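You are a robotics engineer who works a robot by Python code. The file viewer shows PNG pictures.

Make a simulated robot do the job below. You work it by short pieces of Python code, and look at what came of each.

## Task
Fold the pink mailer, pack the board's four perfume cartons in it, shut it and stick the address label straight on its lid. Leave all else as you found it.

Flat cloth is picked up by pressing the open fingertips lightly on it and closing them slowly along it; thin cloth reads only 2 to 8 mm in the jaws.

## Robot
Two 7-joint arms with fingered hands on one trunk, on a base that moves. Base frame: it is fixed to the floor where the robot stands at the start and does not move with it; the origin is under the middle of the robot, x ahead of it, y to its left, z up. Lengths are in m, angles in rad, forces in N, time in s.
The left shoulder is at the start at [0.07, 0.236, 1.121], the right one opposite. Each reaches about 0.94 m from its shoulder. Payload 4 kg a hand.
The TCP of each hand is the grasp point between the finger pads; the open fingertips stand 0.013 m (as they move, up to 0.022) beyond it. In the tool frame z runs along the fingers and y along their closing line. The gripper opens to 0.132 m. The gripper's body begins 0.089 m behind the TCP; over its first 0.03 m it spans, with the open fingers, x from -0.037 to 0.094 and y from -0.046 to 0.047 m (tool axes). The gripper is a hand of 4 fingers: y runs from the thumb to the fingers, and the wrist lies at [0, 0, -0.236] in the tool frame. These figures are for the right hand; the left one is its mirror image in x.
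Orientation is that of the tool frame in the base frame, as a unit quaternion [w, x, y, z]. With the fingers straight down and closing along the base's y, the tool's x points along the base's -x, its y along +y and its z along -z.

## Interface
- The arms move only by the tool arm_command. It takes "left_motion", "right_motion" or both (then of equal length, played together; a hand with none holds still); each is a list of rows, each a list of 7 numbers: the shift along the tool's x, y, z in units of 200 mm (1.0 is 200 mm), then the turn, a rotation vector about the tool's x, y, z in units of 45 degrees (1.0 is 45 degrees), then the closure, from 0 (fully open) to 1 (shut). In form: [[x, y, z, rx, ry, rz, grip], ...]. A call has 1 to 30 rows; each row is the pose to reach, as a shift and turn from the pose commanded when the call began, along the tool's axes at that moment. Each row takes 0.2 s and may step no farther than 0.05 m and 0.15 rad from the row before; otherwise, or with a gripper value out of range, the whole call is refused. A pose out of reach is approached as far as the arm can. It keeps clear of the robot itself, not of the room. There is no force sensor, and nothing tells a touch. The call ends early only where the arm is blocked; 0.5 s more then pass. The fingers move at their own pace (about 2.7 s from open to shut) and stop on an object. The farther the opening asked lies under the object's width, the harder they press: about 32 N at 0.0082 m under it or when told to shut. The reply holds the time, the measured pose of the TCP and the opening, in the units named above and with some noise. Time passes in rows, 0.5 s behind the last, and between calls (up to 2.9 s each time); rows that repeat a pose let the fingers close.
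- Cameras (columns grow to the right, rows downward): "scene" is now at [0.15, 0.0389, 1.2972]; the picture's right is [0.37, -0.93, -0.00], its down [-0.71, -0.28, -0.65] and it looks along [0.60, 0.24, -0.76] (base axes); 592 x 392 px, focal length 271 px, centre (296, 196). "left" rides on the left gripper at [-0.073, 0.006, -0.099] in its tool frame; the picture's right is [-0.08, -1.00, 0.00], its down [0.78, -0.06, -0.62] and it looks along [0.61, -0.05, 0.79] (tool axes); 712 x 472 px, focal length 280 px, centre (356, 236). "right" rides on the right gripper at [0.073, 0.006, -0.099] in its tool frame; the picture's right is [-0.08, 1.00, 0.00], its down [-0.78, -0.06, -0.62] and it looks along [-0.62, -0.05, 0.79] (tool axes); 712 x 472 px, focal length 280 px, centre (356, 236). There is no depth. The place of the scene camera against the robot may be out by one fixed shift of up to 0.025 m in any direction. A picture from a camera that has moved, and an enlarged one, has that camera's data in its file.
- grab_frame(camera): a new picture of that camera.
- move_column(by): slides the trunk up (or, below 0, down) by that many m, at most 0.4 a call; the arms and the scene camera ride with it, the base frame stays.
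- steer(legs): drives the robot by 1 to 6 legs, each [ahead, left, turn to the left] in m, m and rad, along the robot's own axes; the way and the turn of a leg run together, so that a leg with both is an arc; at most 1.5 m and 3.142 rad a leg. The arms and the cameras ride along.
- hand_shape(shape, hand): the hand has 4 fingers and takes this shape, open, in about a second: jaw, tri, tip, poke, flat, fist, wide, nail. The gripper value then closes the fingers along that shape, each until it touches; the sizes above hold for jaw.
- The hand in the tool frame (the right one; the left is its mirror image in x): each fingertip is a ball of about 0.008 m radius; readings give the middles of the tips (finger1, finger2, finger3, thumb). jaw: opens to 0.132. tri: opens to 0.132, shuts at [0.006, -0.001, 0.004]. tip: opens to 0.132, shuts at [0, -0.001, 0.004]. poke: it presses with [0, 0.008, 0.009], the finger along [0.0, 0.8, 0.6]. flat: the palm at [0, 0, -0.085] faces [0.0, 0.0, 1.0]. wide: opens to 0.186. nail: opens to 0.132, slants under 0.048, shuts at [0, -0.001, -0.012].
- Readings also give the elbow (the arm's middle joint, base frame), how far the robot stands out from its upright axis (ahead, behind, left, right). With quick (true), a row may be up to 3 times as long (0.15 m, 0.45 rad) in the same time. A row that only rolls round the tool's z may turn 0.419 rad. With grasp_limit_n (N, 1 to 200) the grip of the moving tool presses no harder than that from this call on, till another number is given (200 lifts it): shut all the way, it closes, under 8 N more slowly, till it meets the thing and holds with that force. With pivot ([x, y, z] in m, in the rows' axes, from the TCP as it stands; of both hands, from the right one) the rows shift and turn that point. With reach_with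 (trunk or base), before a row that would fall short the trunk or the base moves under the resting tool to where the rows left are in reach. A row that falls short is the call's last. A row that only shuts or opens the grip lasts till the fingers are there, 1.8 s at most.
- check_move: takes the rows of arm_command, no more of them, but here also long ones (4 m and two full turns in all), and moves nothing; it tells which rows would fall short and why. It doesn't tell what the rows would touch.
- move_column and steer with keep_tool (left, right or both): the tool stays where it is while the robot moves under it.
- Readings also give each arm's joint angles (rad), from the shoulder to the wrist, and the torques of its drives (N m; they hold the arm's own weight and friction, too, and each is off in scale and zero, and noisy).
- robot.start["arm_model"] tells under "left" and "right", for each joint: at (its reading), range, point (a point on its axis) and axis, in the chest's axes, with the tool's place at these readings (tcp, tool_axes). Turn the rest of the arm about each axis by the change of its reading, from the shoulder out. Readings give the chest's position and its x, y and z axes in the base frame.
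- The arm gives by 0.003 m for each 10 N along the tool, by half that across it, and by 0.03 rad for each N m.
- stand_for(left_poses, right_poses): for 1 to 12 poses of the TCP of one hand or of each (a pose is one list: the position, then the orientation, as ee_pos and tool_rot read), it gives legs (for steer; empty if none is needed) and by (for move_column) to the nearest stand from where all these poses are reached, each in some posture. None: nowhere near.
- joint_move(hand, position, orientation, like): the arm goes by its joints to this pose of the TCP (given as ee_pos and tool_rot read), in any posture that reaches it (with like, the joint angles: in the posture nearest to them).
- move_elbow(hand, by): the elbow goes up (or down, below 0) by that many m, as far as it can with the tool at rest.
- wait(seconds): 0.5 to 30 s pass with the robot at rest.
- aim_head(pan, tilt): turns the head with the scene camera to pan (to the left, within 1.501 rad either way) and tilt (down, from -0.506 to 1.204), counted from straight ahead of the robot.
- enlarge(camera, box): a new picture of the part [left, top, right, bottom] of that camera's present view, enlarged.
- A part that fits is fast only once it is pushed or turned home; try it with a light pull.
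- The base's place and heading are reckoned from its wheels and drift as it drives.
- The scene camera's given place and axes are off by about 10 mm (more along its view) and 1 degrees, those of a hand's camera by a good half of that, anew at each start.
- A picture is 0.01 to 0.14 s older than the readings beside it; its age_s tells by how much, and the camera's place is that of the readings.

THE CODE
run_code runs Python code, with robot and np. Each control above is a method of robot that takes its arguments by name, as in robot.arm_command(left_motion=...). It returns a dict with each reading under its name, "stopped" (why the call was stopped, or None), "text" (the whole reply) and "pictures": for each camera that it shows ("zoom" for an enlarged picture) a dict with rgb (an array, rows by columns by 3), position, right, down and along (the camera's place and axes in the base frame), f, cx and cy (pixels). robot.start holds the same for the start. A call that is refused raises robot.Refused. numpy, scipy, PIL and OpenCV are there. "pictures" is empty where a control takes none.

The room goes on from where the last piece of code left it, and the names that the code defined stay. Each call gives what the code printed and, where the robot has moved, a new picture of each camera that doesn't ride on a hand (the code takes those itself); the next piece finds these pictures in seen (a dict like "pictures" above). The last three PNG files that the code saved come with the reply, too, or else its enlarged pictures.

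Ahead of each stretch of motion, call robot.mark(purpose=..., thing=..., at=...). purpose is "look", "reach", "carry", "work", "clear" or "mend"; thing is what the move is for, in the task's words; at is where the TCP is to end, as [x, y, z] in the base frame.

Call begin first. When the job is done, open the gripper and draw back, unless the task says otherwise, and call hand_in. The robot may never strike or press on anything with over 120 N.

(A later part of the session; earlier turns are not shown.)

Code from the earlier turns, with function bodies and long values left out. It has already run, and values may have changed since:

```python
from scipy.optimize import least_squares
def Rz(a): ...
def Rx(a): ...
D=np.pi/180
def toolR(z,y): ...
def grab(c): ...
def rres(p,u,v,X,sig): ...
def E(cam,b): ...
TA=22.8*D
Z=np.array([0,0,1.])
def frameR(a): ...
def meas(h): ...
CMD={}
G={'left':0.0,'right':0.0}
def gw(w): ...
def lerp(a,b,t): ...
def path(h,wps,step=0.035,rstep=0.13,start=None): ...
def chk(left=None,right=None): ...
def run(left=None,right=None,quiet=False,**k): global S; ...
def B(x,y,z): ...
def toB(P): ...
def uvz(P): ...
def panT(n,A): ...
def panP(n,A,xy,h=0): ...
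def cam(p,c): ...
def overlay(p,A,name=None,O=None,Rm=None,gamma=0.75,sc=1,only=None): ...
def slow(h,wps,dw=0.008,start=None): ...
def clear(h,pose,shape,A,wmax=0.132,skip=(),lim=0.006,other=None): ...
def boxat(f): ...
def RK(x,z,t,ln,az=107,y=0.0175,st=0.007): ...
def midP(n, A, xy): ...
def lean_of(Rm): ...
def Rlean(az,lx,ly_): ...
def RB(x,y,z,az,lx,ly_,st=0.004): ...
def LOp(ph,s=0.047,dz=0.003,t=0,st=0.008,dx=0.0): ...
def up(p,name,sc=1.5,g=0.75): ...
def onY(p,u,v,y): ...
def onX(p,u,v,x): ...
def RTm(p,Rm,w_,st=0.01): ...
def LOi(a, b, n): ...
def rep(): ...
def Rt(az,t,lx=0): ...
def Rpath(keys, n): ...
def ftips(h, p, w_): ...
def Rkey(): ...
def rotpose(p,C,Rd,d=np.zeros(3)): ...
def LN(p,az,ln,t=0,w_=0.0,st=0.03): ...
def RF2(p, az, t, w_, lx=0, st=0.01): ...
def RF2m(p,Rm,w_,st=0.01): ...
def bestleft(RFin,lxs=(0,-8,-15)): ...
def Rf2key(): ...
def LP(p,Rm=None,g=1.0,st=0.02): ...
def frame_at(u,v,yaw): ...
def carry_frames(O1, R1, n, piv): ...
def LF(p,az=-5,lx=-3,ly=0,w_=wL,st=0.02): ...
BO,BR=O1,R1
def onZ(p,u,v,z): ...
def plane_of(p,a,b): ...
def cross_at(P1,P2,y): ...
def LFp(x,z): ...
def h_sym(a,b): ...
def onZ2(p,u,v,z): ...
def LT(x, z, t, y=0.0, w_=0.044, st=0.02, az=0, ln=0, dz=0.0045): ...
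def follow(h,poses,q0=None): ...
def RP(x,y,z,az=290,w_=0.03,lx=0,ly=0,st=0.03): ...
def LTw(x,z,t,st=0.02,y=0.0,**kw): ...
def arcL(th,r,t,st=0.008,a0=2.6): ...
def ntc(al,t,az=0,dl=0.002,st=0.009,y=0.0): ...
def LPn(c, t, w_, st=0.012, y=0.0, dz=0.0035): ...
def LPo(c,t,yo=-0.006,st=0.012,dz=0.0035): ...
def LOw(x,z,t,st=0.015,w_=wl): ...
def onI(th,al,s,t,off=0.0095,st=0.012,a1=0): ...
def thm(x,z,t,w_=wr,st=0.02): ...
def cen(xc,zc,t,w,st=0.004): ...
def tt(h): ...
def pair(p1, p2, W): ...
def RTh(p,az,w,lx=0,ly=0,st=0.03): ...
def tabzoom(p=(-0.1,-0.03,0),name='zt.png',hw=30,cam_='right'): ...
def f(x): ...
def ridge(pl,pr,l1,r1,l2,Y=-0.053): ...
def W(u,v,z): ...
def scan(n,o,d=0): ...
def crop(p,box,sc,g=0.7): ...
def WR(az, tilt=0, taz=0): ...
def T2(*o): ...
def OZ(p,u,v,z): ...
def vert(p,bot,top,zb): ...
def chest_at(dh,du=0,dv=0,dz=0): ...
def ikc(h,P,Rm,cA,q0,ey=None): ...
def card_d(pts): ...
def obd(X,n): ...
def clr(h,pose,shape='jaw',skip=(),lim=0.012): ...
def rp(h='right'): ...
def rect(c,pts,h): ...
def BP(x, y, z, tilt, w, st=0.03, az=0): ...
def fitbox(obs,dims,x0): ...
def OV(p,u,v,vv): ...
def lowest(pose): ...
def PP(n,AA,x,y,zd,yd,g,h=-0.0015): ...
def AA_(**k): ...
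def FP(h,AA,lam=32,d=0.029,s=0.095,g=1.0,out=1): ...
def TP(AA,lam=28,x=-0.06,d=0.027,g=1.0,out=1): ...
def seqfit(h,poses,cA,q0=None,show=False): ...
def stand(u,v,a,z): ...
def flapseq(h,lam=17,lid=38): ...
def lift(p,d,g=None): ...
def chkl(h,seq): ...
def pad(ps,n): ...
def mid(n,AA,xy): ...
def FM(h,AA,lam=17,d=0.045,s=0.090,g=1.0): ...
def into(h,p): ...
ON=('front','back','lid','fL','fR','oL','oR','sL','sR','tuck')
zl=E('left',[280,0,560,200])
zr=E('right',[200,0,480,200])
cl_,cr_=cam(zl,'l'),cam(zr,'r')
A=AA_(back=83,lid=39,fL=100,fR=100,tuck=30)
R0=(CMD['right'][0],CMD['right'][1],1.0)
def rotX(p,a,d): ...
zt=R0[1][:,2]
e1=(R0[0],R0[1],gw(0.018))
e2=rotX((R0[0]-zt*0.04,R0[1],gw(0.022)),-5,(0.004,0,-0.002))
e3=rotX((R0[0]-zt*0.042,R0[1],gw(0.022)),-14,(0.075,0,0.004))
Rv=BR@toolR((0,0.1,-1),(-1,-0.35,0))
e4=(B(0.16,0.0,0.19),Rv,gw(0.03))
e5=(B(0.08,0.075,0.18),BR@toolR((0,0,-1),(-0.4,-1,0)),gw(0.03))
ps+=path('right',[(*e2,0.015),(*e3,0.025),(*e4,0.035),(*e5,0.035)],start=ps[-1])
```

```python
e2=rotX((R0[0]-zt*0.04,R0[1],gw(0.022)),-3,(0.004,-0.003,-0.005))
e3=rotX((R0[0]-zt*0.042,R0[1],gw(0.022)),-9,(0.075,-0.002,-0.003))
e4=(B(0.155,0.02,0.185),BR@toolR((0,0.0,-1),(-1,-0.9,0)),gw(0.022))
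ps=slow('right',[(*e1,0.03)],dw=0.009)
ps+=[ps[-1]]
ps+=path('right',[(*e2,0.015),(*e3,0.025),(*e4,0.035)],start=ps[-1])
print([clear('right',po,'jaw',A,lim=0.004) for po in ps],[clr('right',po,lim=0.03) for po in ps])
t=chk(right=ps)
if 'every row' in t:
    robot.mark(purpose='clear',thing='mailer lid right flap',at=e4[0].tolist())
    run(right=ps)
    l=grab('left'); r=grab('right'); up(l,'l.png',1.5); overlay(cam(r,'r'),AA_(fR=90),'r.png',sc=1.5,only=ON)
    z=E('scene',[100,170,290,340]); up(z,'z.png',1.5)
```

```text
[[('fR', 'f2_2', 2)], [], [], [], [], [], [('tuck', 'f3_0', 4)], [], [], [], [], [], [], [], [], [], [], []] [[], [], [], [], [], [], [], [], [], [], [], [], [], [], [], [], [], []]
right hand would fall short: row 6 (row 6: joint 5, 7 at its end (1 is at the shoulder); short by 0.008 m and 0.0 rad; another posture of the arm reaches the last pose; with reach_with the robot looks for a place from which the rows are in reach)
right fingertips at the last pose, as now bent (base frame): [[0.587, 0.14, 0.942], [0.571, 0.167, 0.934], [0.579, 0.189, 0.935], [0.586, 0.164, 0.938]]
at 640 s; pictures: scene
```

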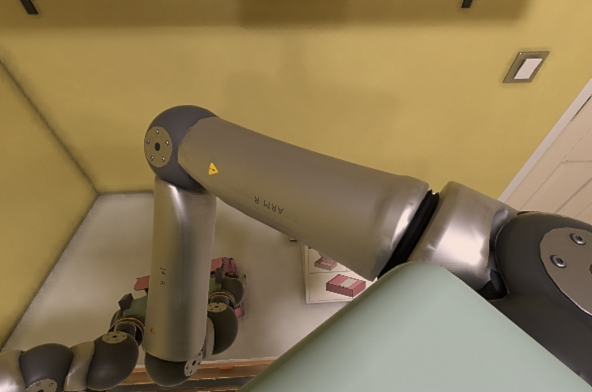

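```python
def yawp(p,a): return (p[0],Rz(a*D)@p[1],p[2])
e2=yawp(rotX((R0[0]-zt*0.04,R0[1],gw(0.022)),-4,(0.007,-0.003,-0.005)),7)
e3=yawp(rotX((R0[0]-zt*0.042,R0[1],gw(0.022)),-10,(0.075,-0.002,-0.003)),20)
ps=slow('right',[(*e1,0.03)],dw=0.009)
ps+=[ps[-1]]
ps+=path('right',[(*e2,0.015),(*e3,0.025),(*e4,0.035)],start=ps[-1],rstep=0.145)
print([clear('right',po,'jaw',A,lim=0.004) for po in ps],[clr('right',po,lim=0.03) for po in ps])
t=chk(right=ps)
if 'every row' in t:
    robot.mark(purpose='clear',thing='mailer lid right flap',at=e4[0].tolist())
    run(right=ps)
    l=grab('left'); r=grab('right'); up(l,'l.png',1.5); overlay(cam(r,'r'),AA_(fR=90),'r.png',sc=1.5,only=ON)
    z=E('scene',[100,170,290,340]); up(z,'z.png',1.5)
```

```text
[[('fR', 'f2_2', 2)], [], [], [], [], [], [], [], [], [], [], [], [], [], []] [[], [], [], [], [], [], [], [], [], [], [], [], [], [], []]
every row is in reach
right fingertips at the last pose, as now bent (base frame): [[0.587, 0.14, 0.942], [0.571, 0.167, 0.934], [0.579, 0.189, 0.935], [0.586, 0.164, 0.938]]
t 644.7 chest [0.164, -0.1319, 1.3026]
left box [-0.0884 -0.0146  0.1159] err(box)mm [-1.4 -3.  -0.6] rot [-0.002 -0.002 -0.003] w 0.0 elb uvz [0.186 0.353 1.239]
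   q [1.421, 0.597, -2.241, 2.059, -0.066, -1.075, 0.531] tq [15.6, 1.56, 6.49, 1.93, 0.93, -0.22, 0.03]
right box [0.153  0.0217 0.1838] err(box)mm [-2.   1.7 -1.2] rot [0.    0.    0.003] w 0.0217 elb uvz [ 0.62  -0.33   1.381]
   q [1.887, 0.553, -2.169, 1.92, -1.079, 0.106, 0.913] tq [19.59, -0.84, 7.36, -0.52, -0.28, 0.1, 0.22]
at 645 s; pictures: scene, l.png, r.png, z.png
```

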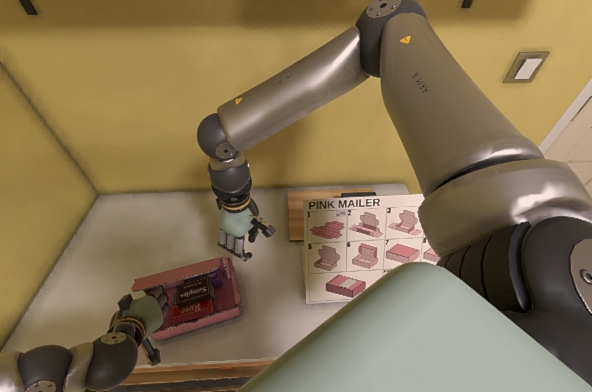

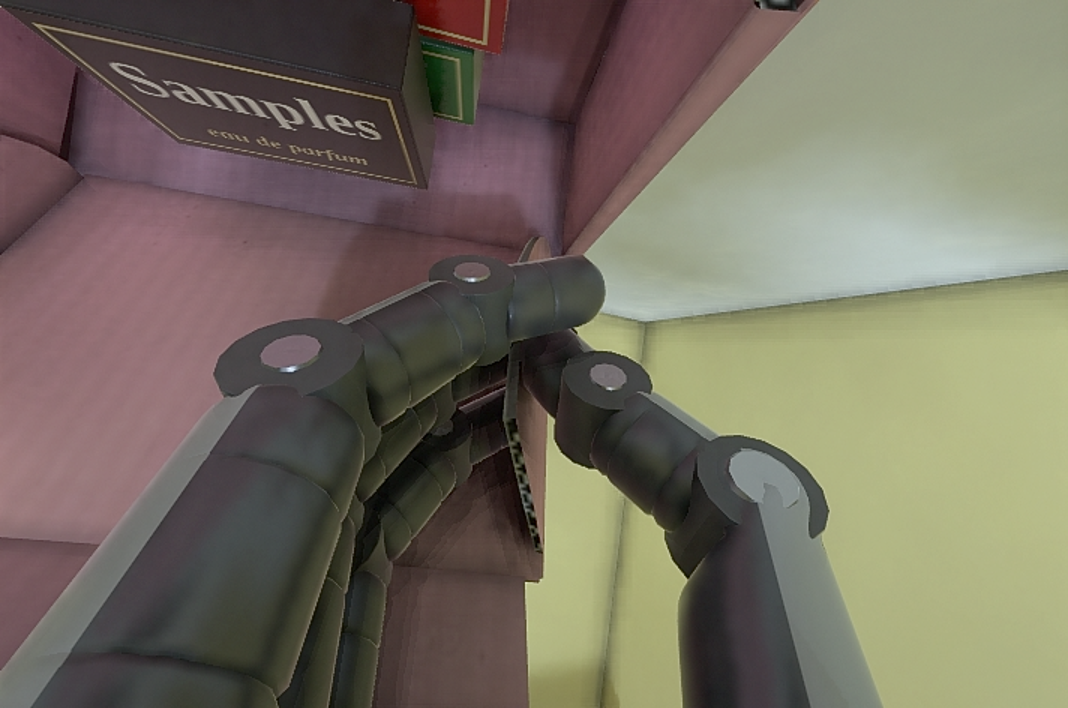

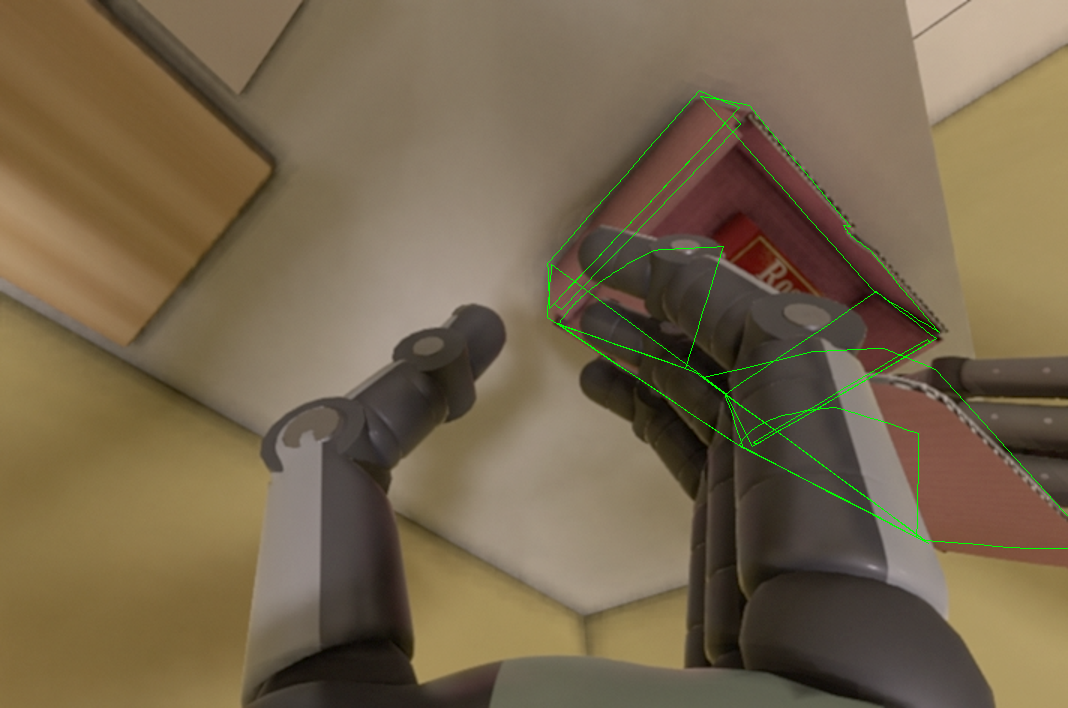

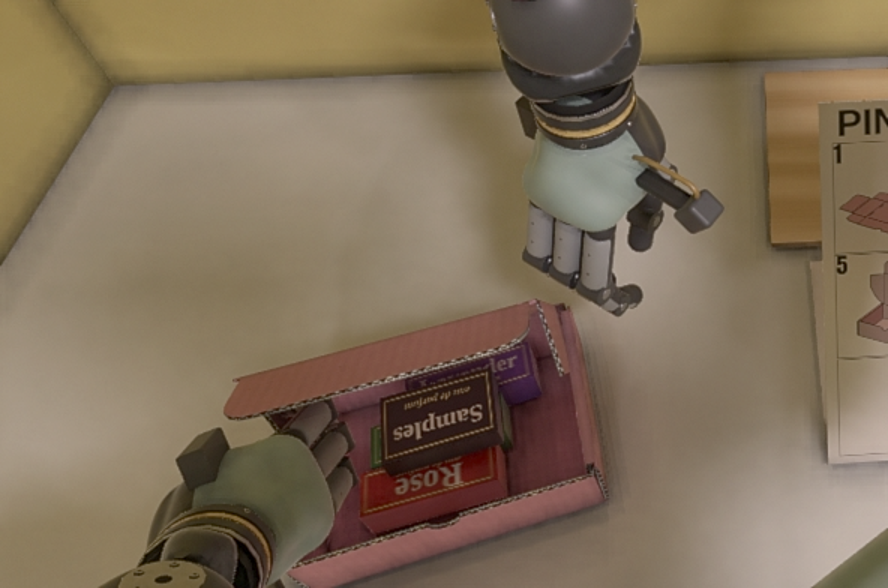

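```python
BO=B(-0.002,0,0)
Hn=B(0,0.0763,0.0603)
L1=(CMD['left'][0],CMD['left'][1],1.0)
psL=[rotpose(L1,Hn,BR@Rx(a*D)@BR.T,BR@np.array([-0.002*a/11,0,0])) for a in (3,6,9,11)]
A43=AA_(lid=50,fR=88,fL=104)
def lidpt(AA,x,s,off): 
    Rp,tp=panT('lid',AA); return BO+BR@(Rp@np.array([x,0.131+s,-off])+tp-Z*0.0015)
Rgd=BR@toolR((0,-np.sin(8*D),-np.cos(8*D)),(0,-1,0))
def fingers_at(P,Rm,w): return (P-Rm@np.array([0,w/2+0.0082,0.005]),Rm,gw(w))
gd=fingers_at(lidpt(A43,0.02,0.055,0.0015+0.008+0.012),Rgd,0.01)
print(toB(gd[0]))
psR=path('right',[(B(0.09,0.075,0.165),lerp(e4,gd,0.7)[1],gw(0.015),0.03),(*gd,0.025)])
print([clear('right',po,'jaw',A if i<4 else A43,lim=0.008,other=('left',psL[-1],'jaw',0.132)) for i,po in enumerate(psR)])
t=chk(left=psL,right=psR)
if 'every row' in t:
    robot.mark(purpose='work',thing='mailer lid (lower it)',at=psL[-1][0].tolist())
    run(left=psL,right=psR); rep()
    l=grab('left'); r=grab('right'); overlay(cam(l,'l'),A43,'l.png',sc=1.5,only=ON); overlay(cam(r,'r'),A43,'r.png',sc=1.5,only=ON)
    z=E('scene',[100,170,290,340]); up(z,'z.png',1.5)
```

```text
[0.02   0.0682 0.1183]
[[], [], [], [], [], [], [], [], []]
every row is in reach
left fingertips at the last pose, as now bent (base frame): [[0.391, 0.334, 0.832], [0.414, 0.335, 0.85], [0.418, 0.346, 0.87], [0.403, 0.344, 0.849]]
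right fingertips at the last pose, as now bent (base frame): [[0.538, 0.274, 0.87], [0.524, 0.293, 0.87], [0.511, 0.311, 0.87], [0.556, 0.316, 0.865]]
t 647.6 chest [0.164, -0.1335, 1.3015]
left box [-0.0877 -0.023   0.0976] err(box)mm [-0.8 -2.3 -1.1] rot [0.002 0.003 0.001] w 0.0 elb uvz [0.21  0.322 1.194]
   q [1.309, 0.452, -2.576, 1.957, 1.007, -1.096, -0.154] tq [14.41, 1.91, 4.7, 1.88, 1.07, 0.03, 0.16]
right box [0.0182 0.0703 0.1187] err(box)mm [-1.8  2.1  0.4] rot [ 0.004  0.002 -0.006] w 0.0101 elb uvz [ 0.576 -0.167  1.322]
   q [1.689, 0.077, -2.262, 1.196, -0.963, 0.48, -0.049] tq [24.52, 0.74, 6.26, -1.66, -0.24, 0.15, 0.18]
L [[-0.092, -0.0365, 0.0775], [-0.0795, -0.0179, 0.0959], [-0.0882, -0.0076, 0.1154], [-0.094, -0.021, 0.0954]]
R [[0.0413, 0.0568, 0.115], [0.0177, 0.0568, 0.1156], [-0.0053, 0.0563, 0.1158], [0.0179, 0.0846, 0.1131]]
FR (array([ 0.3,  0.3, 11.4]), array([ 0.4,  0.3, -1.5, -1.2,  0.2,  0.5, -0.2])) FL (array([-1.7, -3.9,  2.2]), array([-1.2, -1.1, -2.4, -1. ,  0.8,  0.4,  0.2]))
at 648 s; pictures: scene, l.png, r.png, z.png
```

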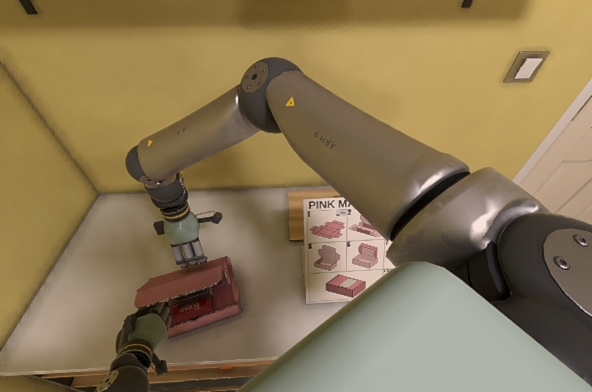

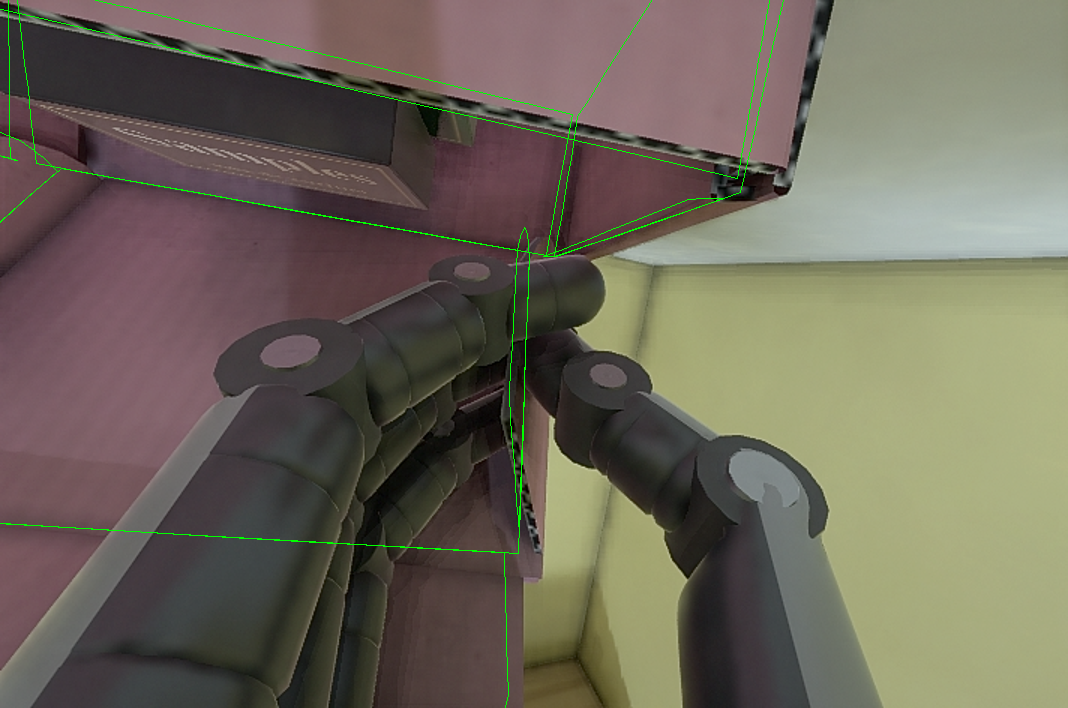

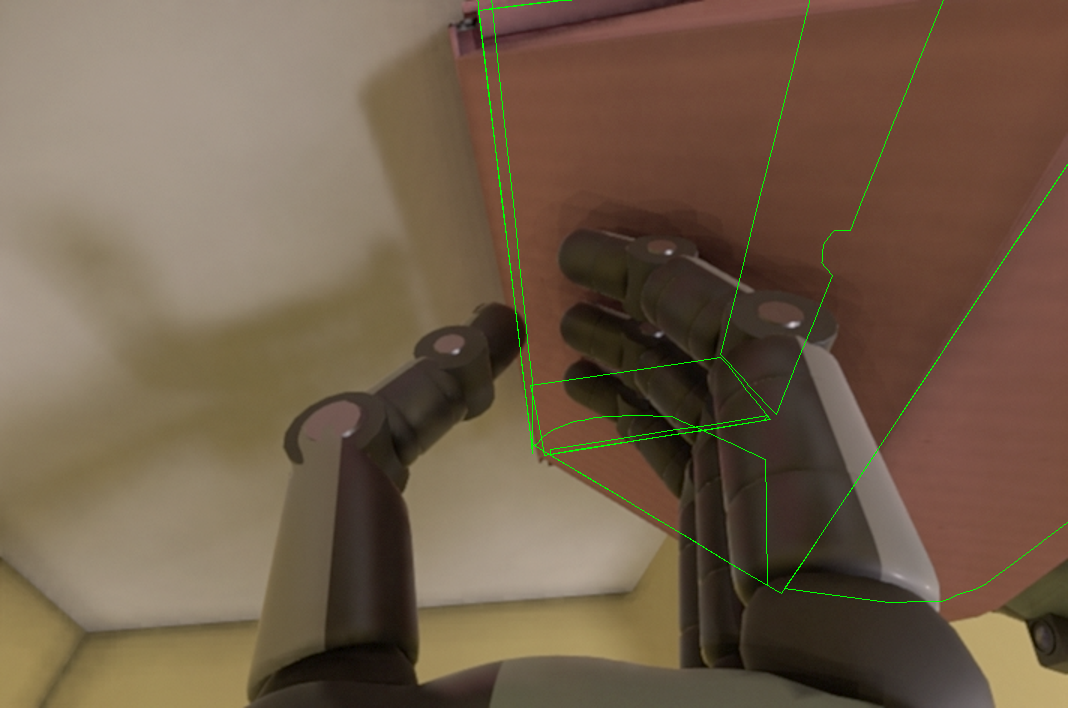

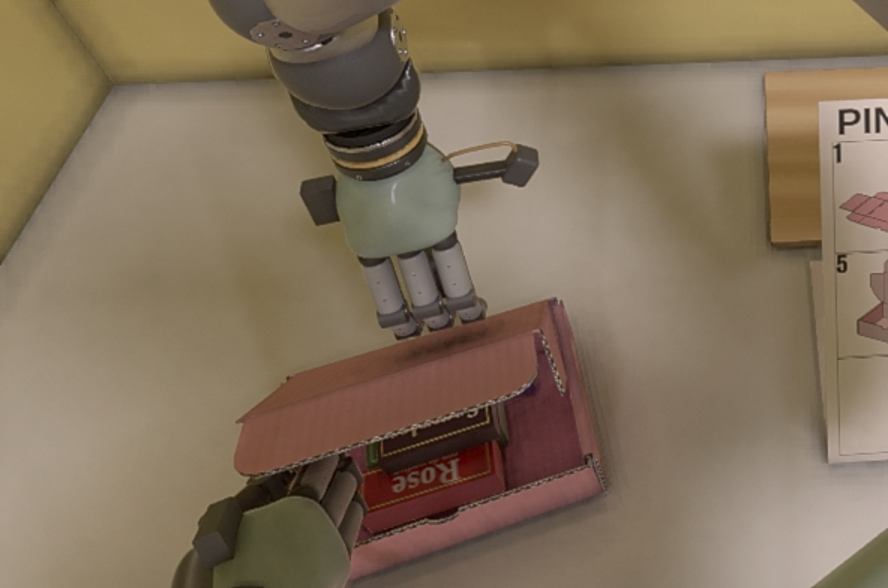

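```python
A=A43.copy(); A['fL']=100
L0=(CMD['left'][0],CMD['left'][1],1.0); zt=L0[1][:,2]
def tuckpt(AA,x,d,off):
    Rp,tp=panT('tuck',AA); return BO+BR@(Rp@np.array([x,0.2629+d,-off])+tp-Z*0.0015)
def Rth(th,yaw=0): return BR@Rz(yaw*D)@toolR((0,np.sin(th*D),-np.cos(th*D)),(0,-1,0))
def thumb_at(P,Rm,w): return (P-Rm@np.array([0,-(w/2+0.0102),0.0048]),Rm,gw(w))
e1=(L0[0],L0[1],gw(0.018))
e2=yawp(rotX((L0[0]-zt*0.04,L0[1],gw(0.022)),-3,(-0.007,-0.002,-0.003)),-5)
e3=yawp(rotX((L0[0]-zt*0.042,L0[1],gw(0.022)),-10,(-0.08,-0.002,0.0)),-15)
pre=thumb_at(tuckpt(A,0,0.049,0.0115+0.022),Rth(12),0.05)
e4=(B(-0.14,-0.095,0.205),lerp(e3,pre,0.7)[1],gw(0.04))
print(toB(pre[0]))
ps=slow('left',[(*e1,0.03)],dw=0.009); ps+=[ps[-1]]
ps+=path('left',[(*e2,0.015),(*e3,0.028),(*e4,0.035),(*pre,0.035)],start=ps[-1],rstep=0.145)
for po in ps: print(toB(po[0]).round(3),clear('left',po,'jaw',A,lim=0.006,other=('right',(CMD['right'][0],CMD['right'][1],G['right']),'jaw',0.132)))
t=chk(left=ps); psL=ps
```

```text
[-0.     -0.0862  0.2005]
[-0.087 -0.021  0.099] [('tuck', 'f3_0', 5), ('fL', 'th2', 0)]
[-0.087 -0.021  0.099] [('tuck', 'f3_0', 5), ('fL', 'th2', 5)]
[-0.087 -0.021  0.099] [('tuck', 'f3_0', 5), ('fL', 'th2', 5)]
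[-0.089 -0.033  0.104] [('tuck', 'f3_0', 5)]
[-0.091 -0.045  0.11 ] [('tuck', 'f3_0', 5)]
[-0.092 -0.057  0.116] []
[-0.117 -0.058  0.117] []
[-0.141 -0.058  0.118] []
[-0.165 -0.059  0.12 ] []
[-0.162 -0.063  0.13 ] []
[-0.159 -0.068  0.141] []
[-0.156 -0.072  0.152] []
[-0.153 -0.077  0.162] []
[-0.149 -0.081  0.173] []
[-0.146 -0.086  0.184] []
[-0.143 -0.09   0.194] []
[-0.14  -0.095  0.205] []
[-0.112 -0.093  0.204] []
[-0.084 -0.091  0.203] []
[-0.056 -0.09   0.202] []
[-0.028 -0.088  0.201] []
[-0.    -0.086  0.201] []
every row is in reach
left fingertips at the last pose, as now bent (base frame): [[0.396, 0.252, 0.957], [0.398, 0.225, 0.947], [0.415, 0.209, 0.949], [0.408, 0.233, 0.952]]
at 648 s; pictures: scene
```

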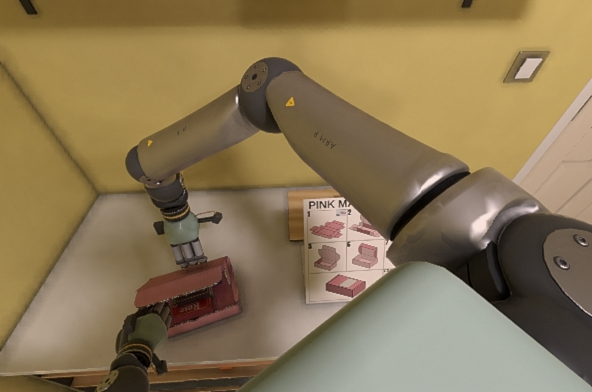

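```python
robot.mark(purpose='clear',thing='mailer lid left flap',at=e4[0].tolist())
run(left=psL[:17]); rep()
l=grab('left'); r=grab('right'); overlay(cam(l,'l'),A,'l.png',sc=2,only=ON); overlay(cam(r,'r'),A,'r.png',sc=1.5,only=ON)
z=E('scene',[100,170,290,340]); up(z,'z.png',1.5); l43=l
```

```text
t 653.1 chest [0.1639, -0.1324, 1.3]
left box [-0.142  -0.0957  0.2035] err(box)mm [-2.  -0.7 -1.5] rot [-0.002 -0.002  0.003] w 0.0396 elb uvz [0.103 0.387 1.347]
   q [1.826, 0.874, -2.075, 2.239, -0.888, -0.265, -0.23] tq [14.42, -0.9, 8.7, -0.17, 0.6, 0.04, 0.0]
right box [0.0178 0.0705 0.1189] err(box)mm [-2.2  2.2  0.6] rot [ 0.     0.    -0.006] w 0.0099 elb uvz [ 0.576 -0.167  1.322]
   q [1.693, 0.079, -2.262, 1.197, -0.967, 0.483, -0.049] tq [22.96, -0.23, 5.65, -1.68, -0.29, 0.32, 0.22]
L [[-0.1499, -0.1263, 0.1858], [-0.1295, -0.1189, 0.1908], [-0.1083, -0.1099, 0.1975], [-0.1544, -0.0681, 0.2067]]
R [[0.0405, 0.0567, 0.1146], [0.0173, 0.0569, 0.1158], [-0.0057, 0.0564, 0.116], [0.0175, 0.0847, 0.1132]]
FR (array([0.3, 0. , 9. ]), array([ 0.3, -0.5, -1.6, -1.7,  0.2,  0.6, -0.1])) FL (array([ 2.7,  4.6, -6.7]), array([-0.3, -2.1,  1.1, -1.5, -0.4,  0.4,  0. ]))
at 653 s; pictures: scene, l.png, r.png, z.png
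```

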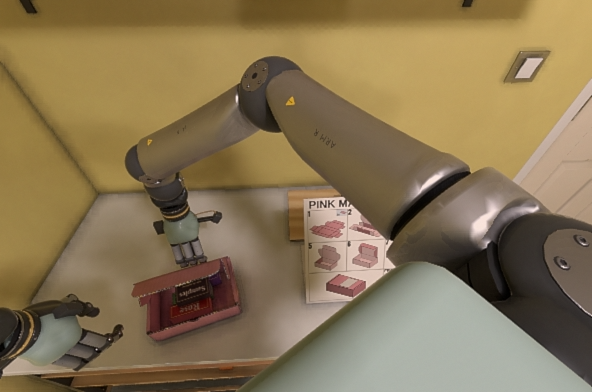

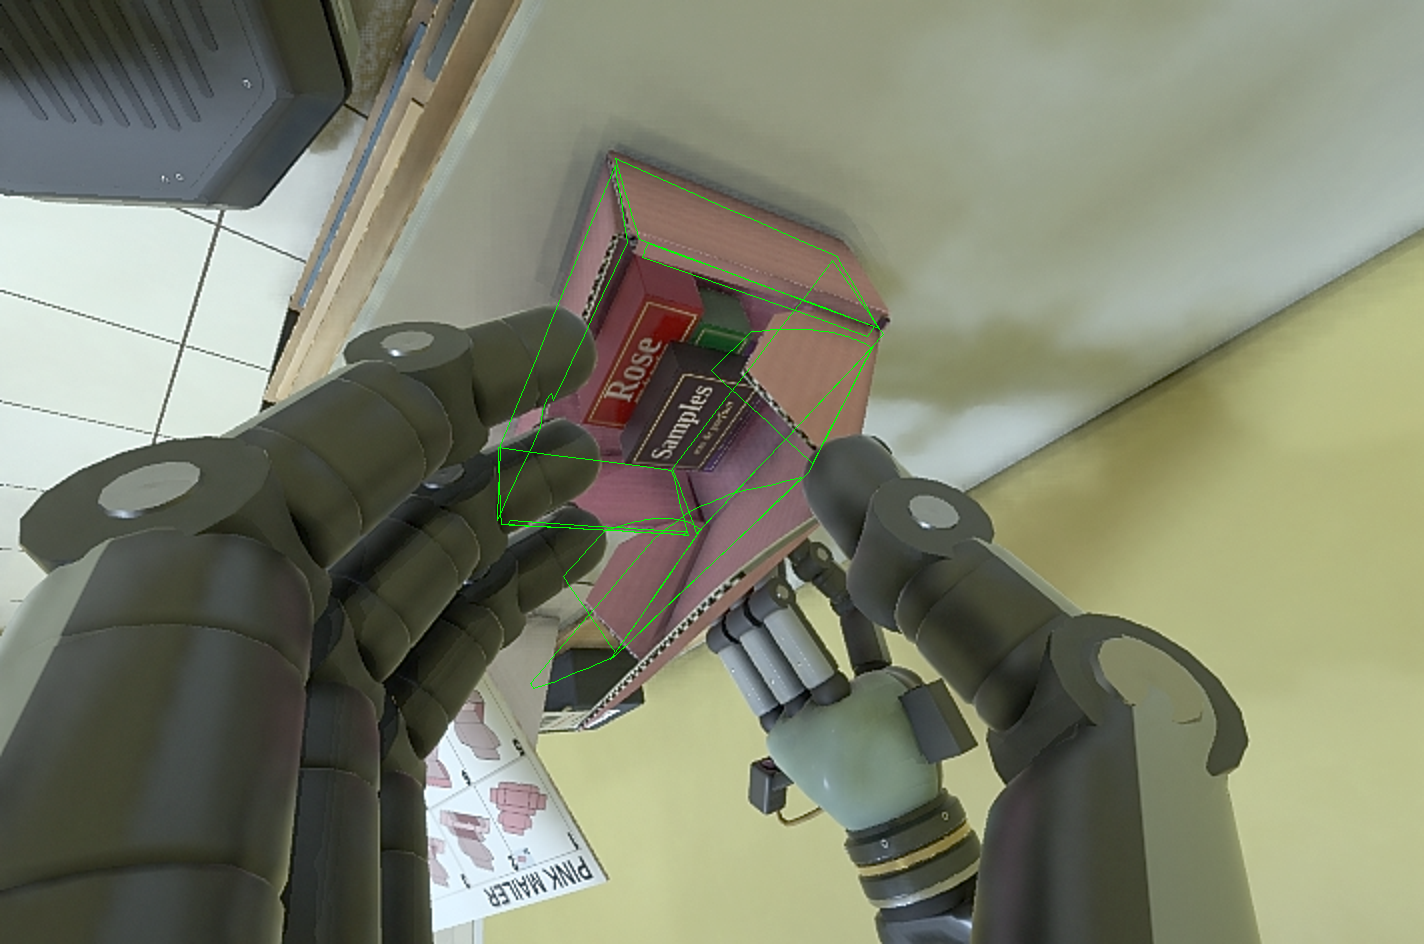

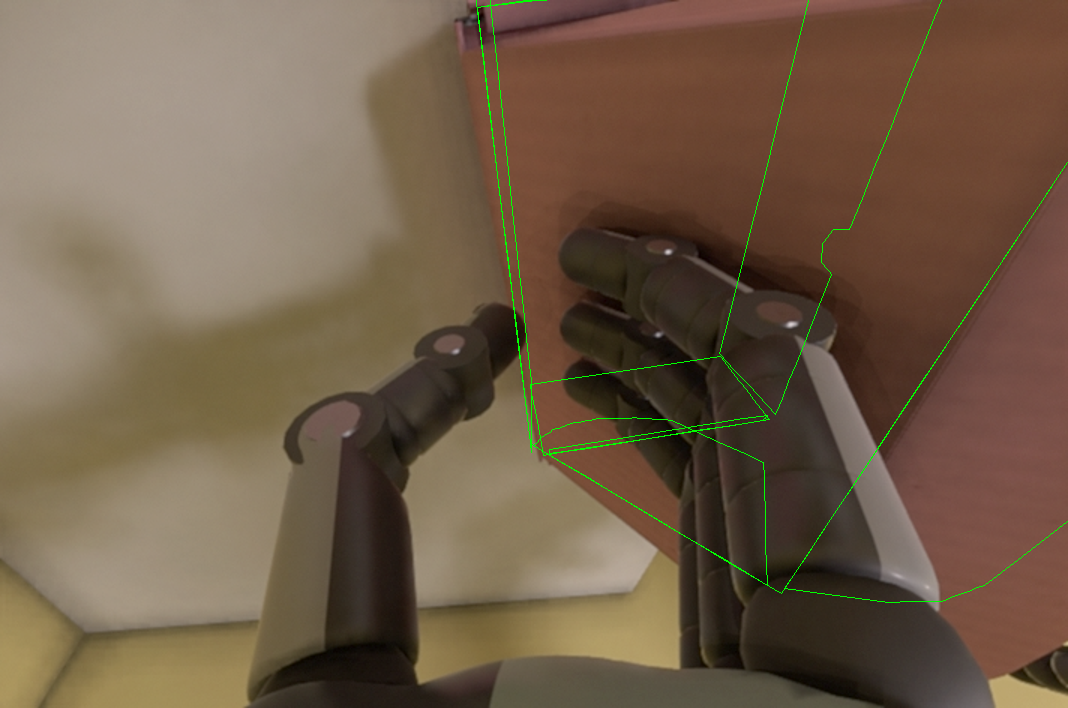

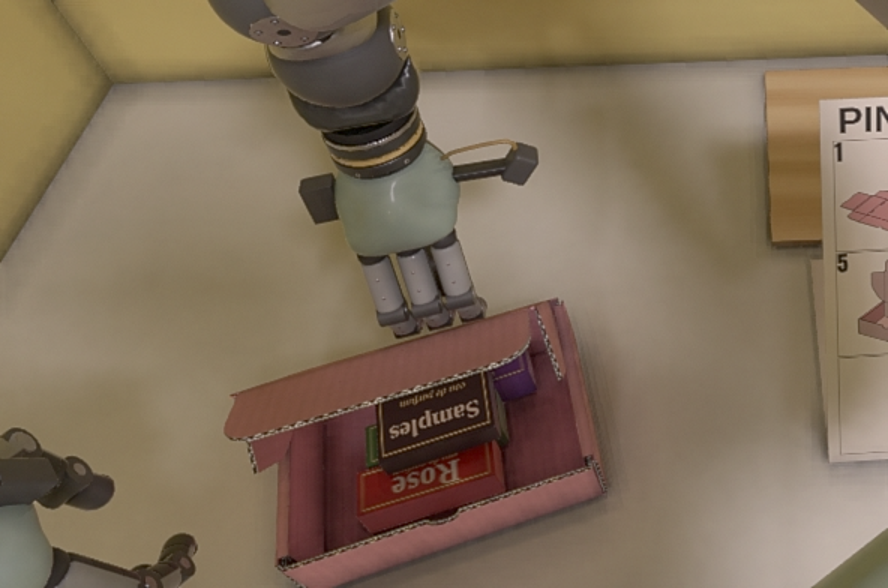

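```python
zl=E('left',[240,60,480,380]); up(zl,'l.png',2,0.7)
print(zl['rgb'].shape, zl['f'])
```

```text
(472, 712, 3) 413.2
at 653 s; pictures: l.png
```

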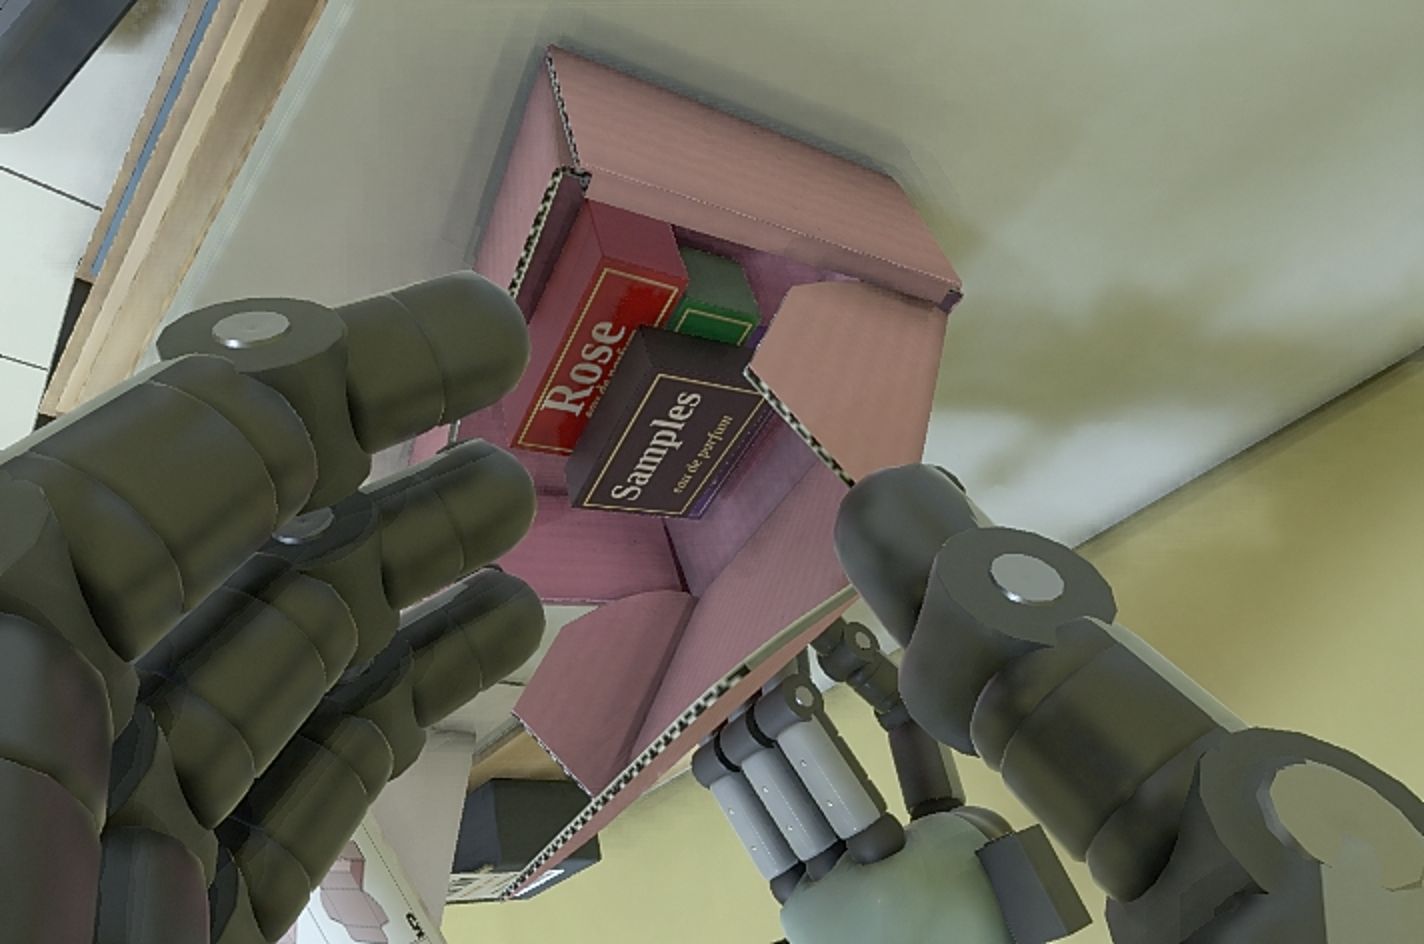

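```python
def fitmid(obs,A0,free,setit=True):
    global BO,BR
    A0=dict(A0); a=np.arctan2(BR[1,1],BR[0,1])
    def f(x):
        AA=dict(A0); AA.update(zip(free,x[3:])); O=np.r_[x[:2],BO[2]]; Rm=frameR(x[2]); r=[]
        for (pn,xy),p,u_,v_ in obs:
            X=O+Rm@(panP(pn,AA,xy)[0]+[0,0,-0.0015]); r+=rres(p,u_,v_,X,0.001)
        return np.r_[r,(x[3:]-[A0.get(k,0) for k in free])/30,(x[:2]-BO[:2])/0.05,(x[2]-a)/0.5]
    s=least_squares(f,np.r_[BO[:2],a,[A0.get(k,0) for k in free]]); x=s.x; A0.update(zip(free,x[3:]))
    print('shift',np.round(toB(np.r_[x[:2],BO[2]])*1000,1),'dyaw %.1f'%((x[2]-a)/D),{k:round(float(A0[k]),1) for k in free},'res',np.round(np.linalg.norm(s.fun[:3*len(obs)].reshape(-1,3),axis=1),1))
    if setit: BO=np.r_[x[:2],BO[2]]; BR=frameR(x[2])
    return A0
c1=cam(zl,'l'); c2=cam(r,'r')
obs=[(('base',(-0.1083,-0.0697)),c1,549/2,48/2),(('base',(-0.109,0.0697)),c1,893/2,177/2),(('front',(-0.1048,-0.1305)),c1,561/2,169/2),
(('fL',(-0.1502,0.2382)),c1,748/2,370/2),(('fL',(-0.1502,0.1898)),c1,792/2,289/2),(('fR',(0.1502,0.2382)),c1,514/2,714/2),(('fR',(0.1502,0.1898)),c1,567/2,624/2),
(('tuck',(0.0712,0.3203)),c1,508/2,893/2),(('back',(-0.1048,0.131)),c1,957/2,296/2),(('back',(0.1048,0.131)),c2,459/1.5,23/1.5),(('back',(-0.1048,0.131)),c2,542/1.5,460/1.5)]
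A=fitmid(obs,AA_(lid=42,fL=88,fR=88),('back','lid','fL','fR','tuck','front'))
print(uvz(BO),(np.arctan2(BR[1,1],BR[0,1])-TA)/D)
print('hinge',panP('lid',A,(0,0.131))-[0,0,0.0015],'front top',panP('front',A,(0.05,-0.1305))-[0,0,0.0015]); rep()
```

```text
shift [-4.8  3.2  0. ] dyaw 3.3 {'back': 86.0, 'lid': 38.1, 'fL': 85.6, 'fR': 83.3, 'tuck': 27.5, 'front': 84.5} res [0.4 0.6 0.3 0.5 0.8 2.1 2.2 2.  1.4 2.2 0.7]
[0.548 0.079 0.753] 16.367535624614565
hinge [[0.     0.073  0.0606]] front top [[ 0.05   -0.0746  0.06  ]]
L [[-0.1523, -0.1208, 0.1858], [-0.1315, -0.1147, 0.1908], [-0.1098, -0.1069, 0.1975], [-0.1535, -0.0625, 0.2067]]
R [[0.0484, 0.0508, 0.1146], [0.0253, 0.0523, 0.1158], [0.0023, 0.0531, 0.116], [0.027, 0.0801, 0.1132]]
FR (array([ 0.3, -0. ,  9. ]), array([ 0.3, -0.5, -1.6, -1.7,  0.2,  0.6, -0.1])) FL (array([ 2.9,  4.4, -6.7]), array([-0.3, -2.1,  1.1, -1.5, -0.4,  0.4,  0. ]))
at 653 s; pictures: none, as the robot has not moved
```

```python
def tuckball(AA,nw0=22,extra=0.0,th=30,th0=30):
    # ball centre for a thumb that first hooks the tuck's tip edge, then rolls on its face
    nt=90-AA['back']; nt=-nt+AA['lid']+AA['tuck']-90
    nw=nw0+(th-th0)
    if nt<nw:
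        return tuckpt(AA,0,0.0574,0.0015)+(0.010+extra)*(BR@np.array([0,-np.sin(nw*D),np.cos(nw*D)]))
    return tuckpt(AA,0,0.0574-0.010*(nt-nw)*D,0.0115+extra)
pre=thumb_at(tuckball(A,extra=0.016),Rth(30),0.045)
print(toB(pre[0]),toB(tuckball(A)))
psL=path('left',[(B(-0.085,-0.105,0.222),lerp((CMD['left'][0],CMD['left'][1],G['left']),pre,0.7)[1],gw(0.045),0.03),(*pre,0.03)])
Rbs=BR@toolR((-np.sin(18*D),0,-np.cos(18*D)),(0,-1,0))
bs=fingers_at(B(0,0.0733+0.008+0.001,0.041),Rbs,0.11)
bs1=fingers_at(B(0.005,0.094,0.085),Rbs,0.085); bs2=fingers_at(B(0,0.089,0.05),Rbs,0.11)
psR=slow('right',[(*bs1,0.02),(*bs2,0.02),(*bs,0.006)],dw=0.0105)
for po in psL: print('L',toB(po[0]).round(3),clear('left',po,'jaw',A,lim=0.012,other=('right',bs,'jaw',0.132)))
for po in psR: print('R',toB(po[0]).round(3),clear('right',po,'jaw',A,lim=0.006))
t=chk(left=psL,right=psR)
```

```text
[-0.     -0.0912  0.2104] [-0.     -0.0545  0.2077]
L [-0.122 -0.095  0.211] []
L [-0.104 -0.1    0.216] []
L [-0.085 -0.105  0.222] []
L [-0.057 -0.1    0.218] []
L [-0.028 -0.096  0.214] []
L [-0.    -0.091  0.21 ] []
R [0.026 0.074 0.115] [('lid', 'f1_2', 1)]
R [0.023 0.084 0.111] [('lid', 'f1_2', 3)]
R [0.02  0.094 0.108] [('lid', 'f1_2', 5)]
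R [0.018 0.104 0.104] []
R [0.015 0.114 0.1  ] []
R [0.012 0.124 0.097] []
R [0.009 0.135 0.093] []
R [0.007 0.145 0.09 ] []
R [0.005 0.147 0.078] []
R [0.003 0.15  0.066] []
R [0.002 0.152 0.055] [('back', 'f3_2', 5), ('lid', 'f3_2', 6)]
R [0.002 0.149 0.05 ] [('back', 'f3_2', 2), ('lid', 'f3_2', 3)]
R [0.002 0.146 0.046] [('back', 'f3_2', -1), ('lid', 'f2_1', 0)]
every row is in reach
left fingertips at the last pose, as now bent (base frame): [[0.371, 0.232, 0.945], [0.385, 0.214, 0.945], [0.4, 0.197, 0.944], [0.424, 0.245, 0.975]]
right fingertips at the last pose, as now bent (base frame): [[0.589, 0.353, 0.787], [0.576, 0.37, 0.795], [0.562, 0.387, 0.802], [0.597, 0.387, 0.796]]
at 653 s; pictures: scene
```

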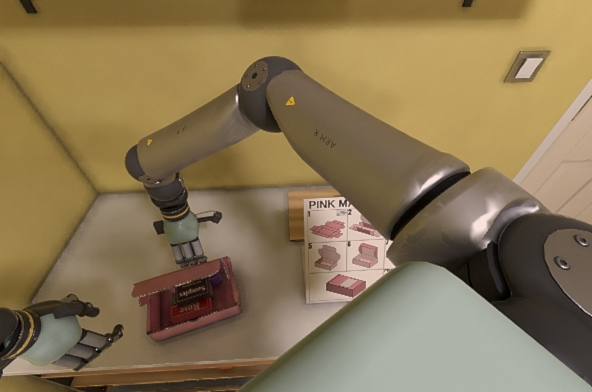

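```python
bs=fingers_at(B(0,0.0733+0.008+0.0015,0.041),Rbs,0.122)
bs1=fingers_at(B(0.005,0.098,0.085),Rbs,0.09); bs2=fingers_at(B(0,0.090,0.05),Rbs,0.122)
psR=slow('right',[(*bs1,0.02),(*bs2,0.02),(*bs,0.006)],dw=0.0105)
print([clear('right',po,'jaw',A,lim=0.003) for po in psR])
robot.mark(purpose='reach',thing='mailer lid tuck flap',at=pre[0].tolist())
run(left=psL,right=psR); rep()
l=grab('left'); r=grab('right')
def ovm(p,AA,name,sc=2,only=ON): return overlay(p,AA,name,O=BO-Z*0.0015,sc=sc,only=only)
ovm(cam(l,'l'),A,'l.png'); ovm(cam(r,'r'),A,'r.png',1.5)
z=E('scene',[100,170,290,340]); up(z,'z.png',1.5)
```

```text
[[('lid', 'f1_2', 1)], [], [], [], [], [], [], [], [], [], [], [], [('back', 'f3_2', 3)], [('back', 'f3_2', 0), ('lid', 'f3_2', 2)]]
t 657.1 chest [0.1662, -0.1331, 1.3034]
left box [-0.0017 -0.0911  0.2112] err(box)mm [-1.7  0.   0.8] rot [-0.001 -0.001  0.003] w 0.0447 elb uvz [0.298 0.254 1.38 ]
   q [1.831, 0.176, -2.028, 2.281, -1.208, -0.572, 0.222] tq [16.17, 2.24, 7.09, -0.36, -0.21, -0.31, -0.04]
right box [-0.0006  0.1518  0.0463] err(box)mm [-2.1 -0.2  0.5] rot [-0.002 -0.004  0.005] w 0.1191 elb uvz [ 0.585 -0.187  1.247]
   q [1.468, 0.134, -2.253, 0.913, -0.614, 0.41, -0.267] tq [25.08, -0.36, 5.75, -0.73, 0.36, 0.3, 0.25]
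L [[-0.0248, -0.1147, 0.1922], [-0.0021, -0.1145, 0.1927], [0.0215, -0.1139, 0.19], [-0.0008, -0.0619, 0.2233]]
R [[0.019, 0.0848, 0.0347], [-0.002, 0.0841, 0.0417], [-0.0238, 0.0843, 0.0479], [-0.0011, 0.2233, 0.043]]
FR (array([ 2.5, -2.5, 12.8]), array([ 0.6, -0.8, -2.1, -0.7,  0.3,  0.3, -0. ])) FL (array([-0.7,  5.2, -6. ]), array([ 0.3, -0.5,  0.4, -0.7, -0.1,  0.3,  0.1]))
at 657 s; pictures: scene, l.png, r.png, z.png
```

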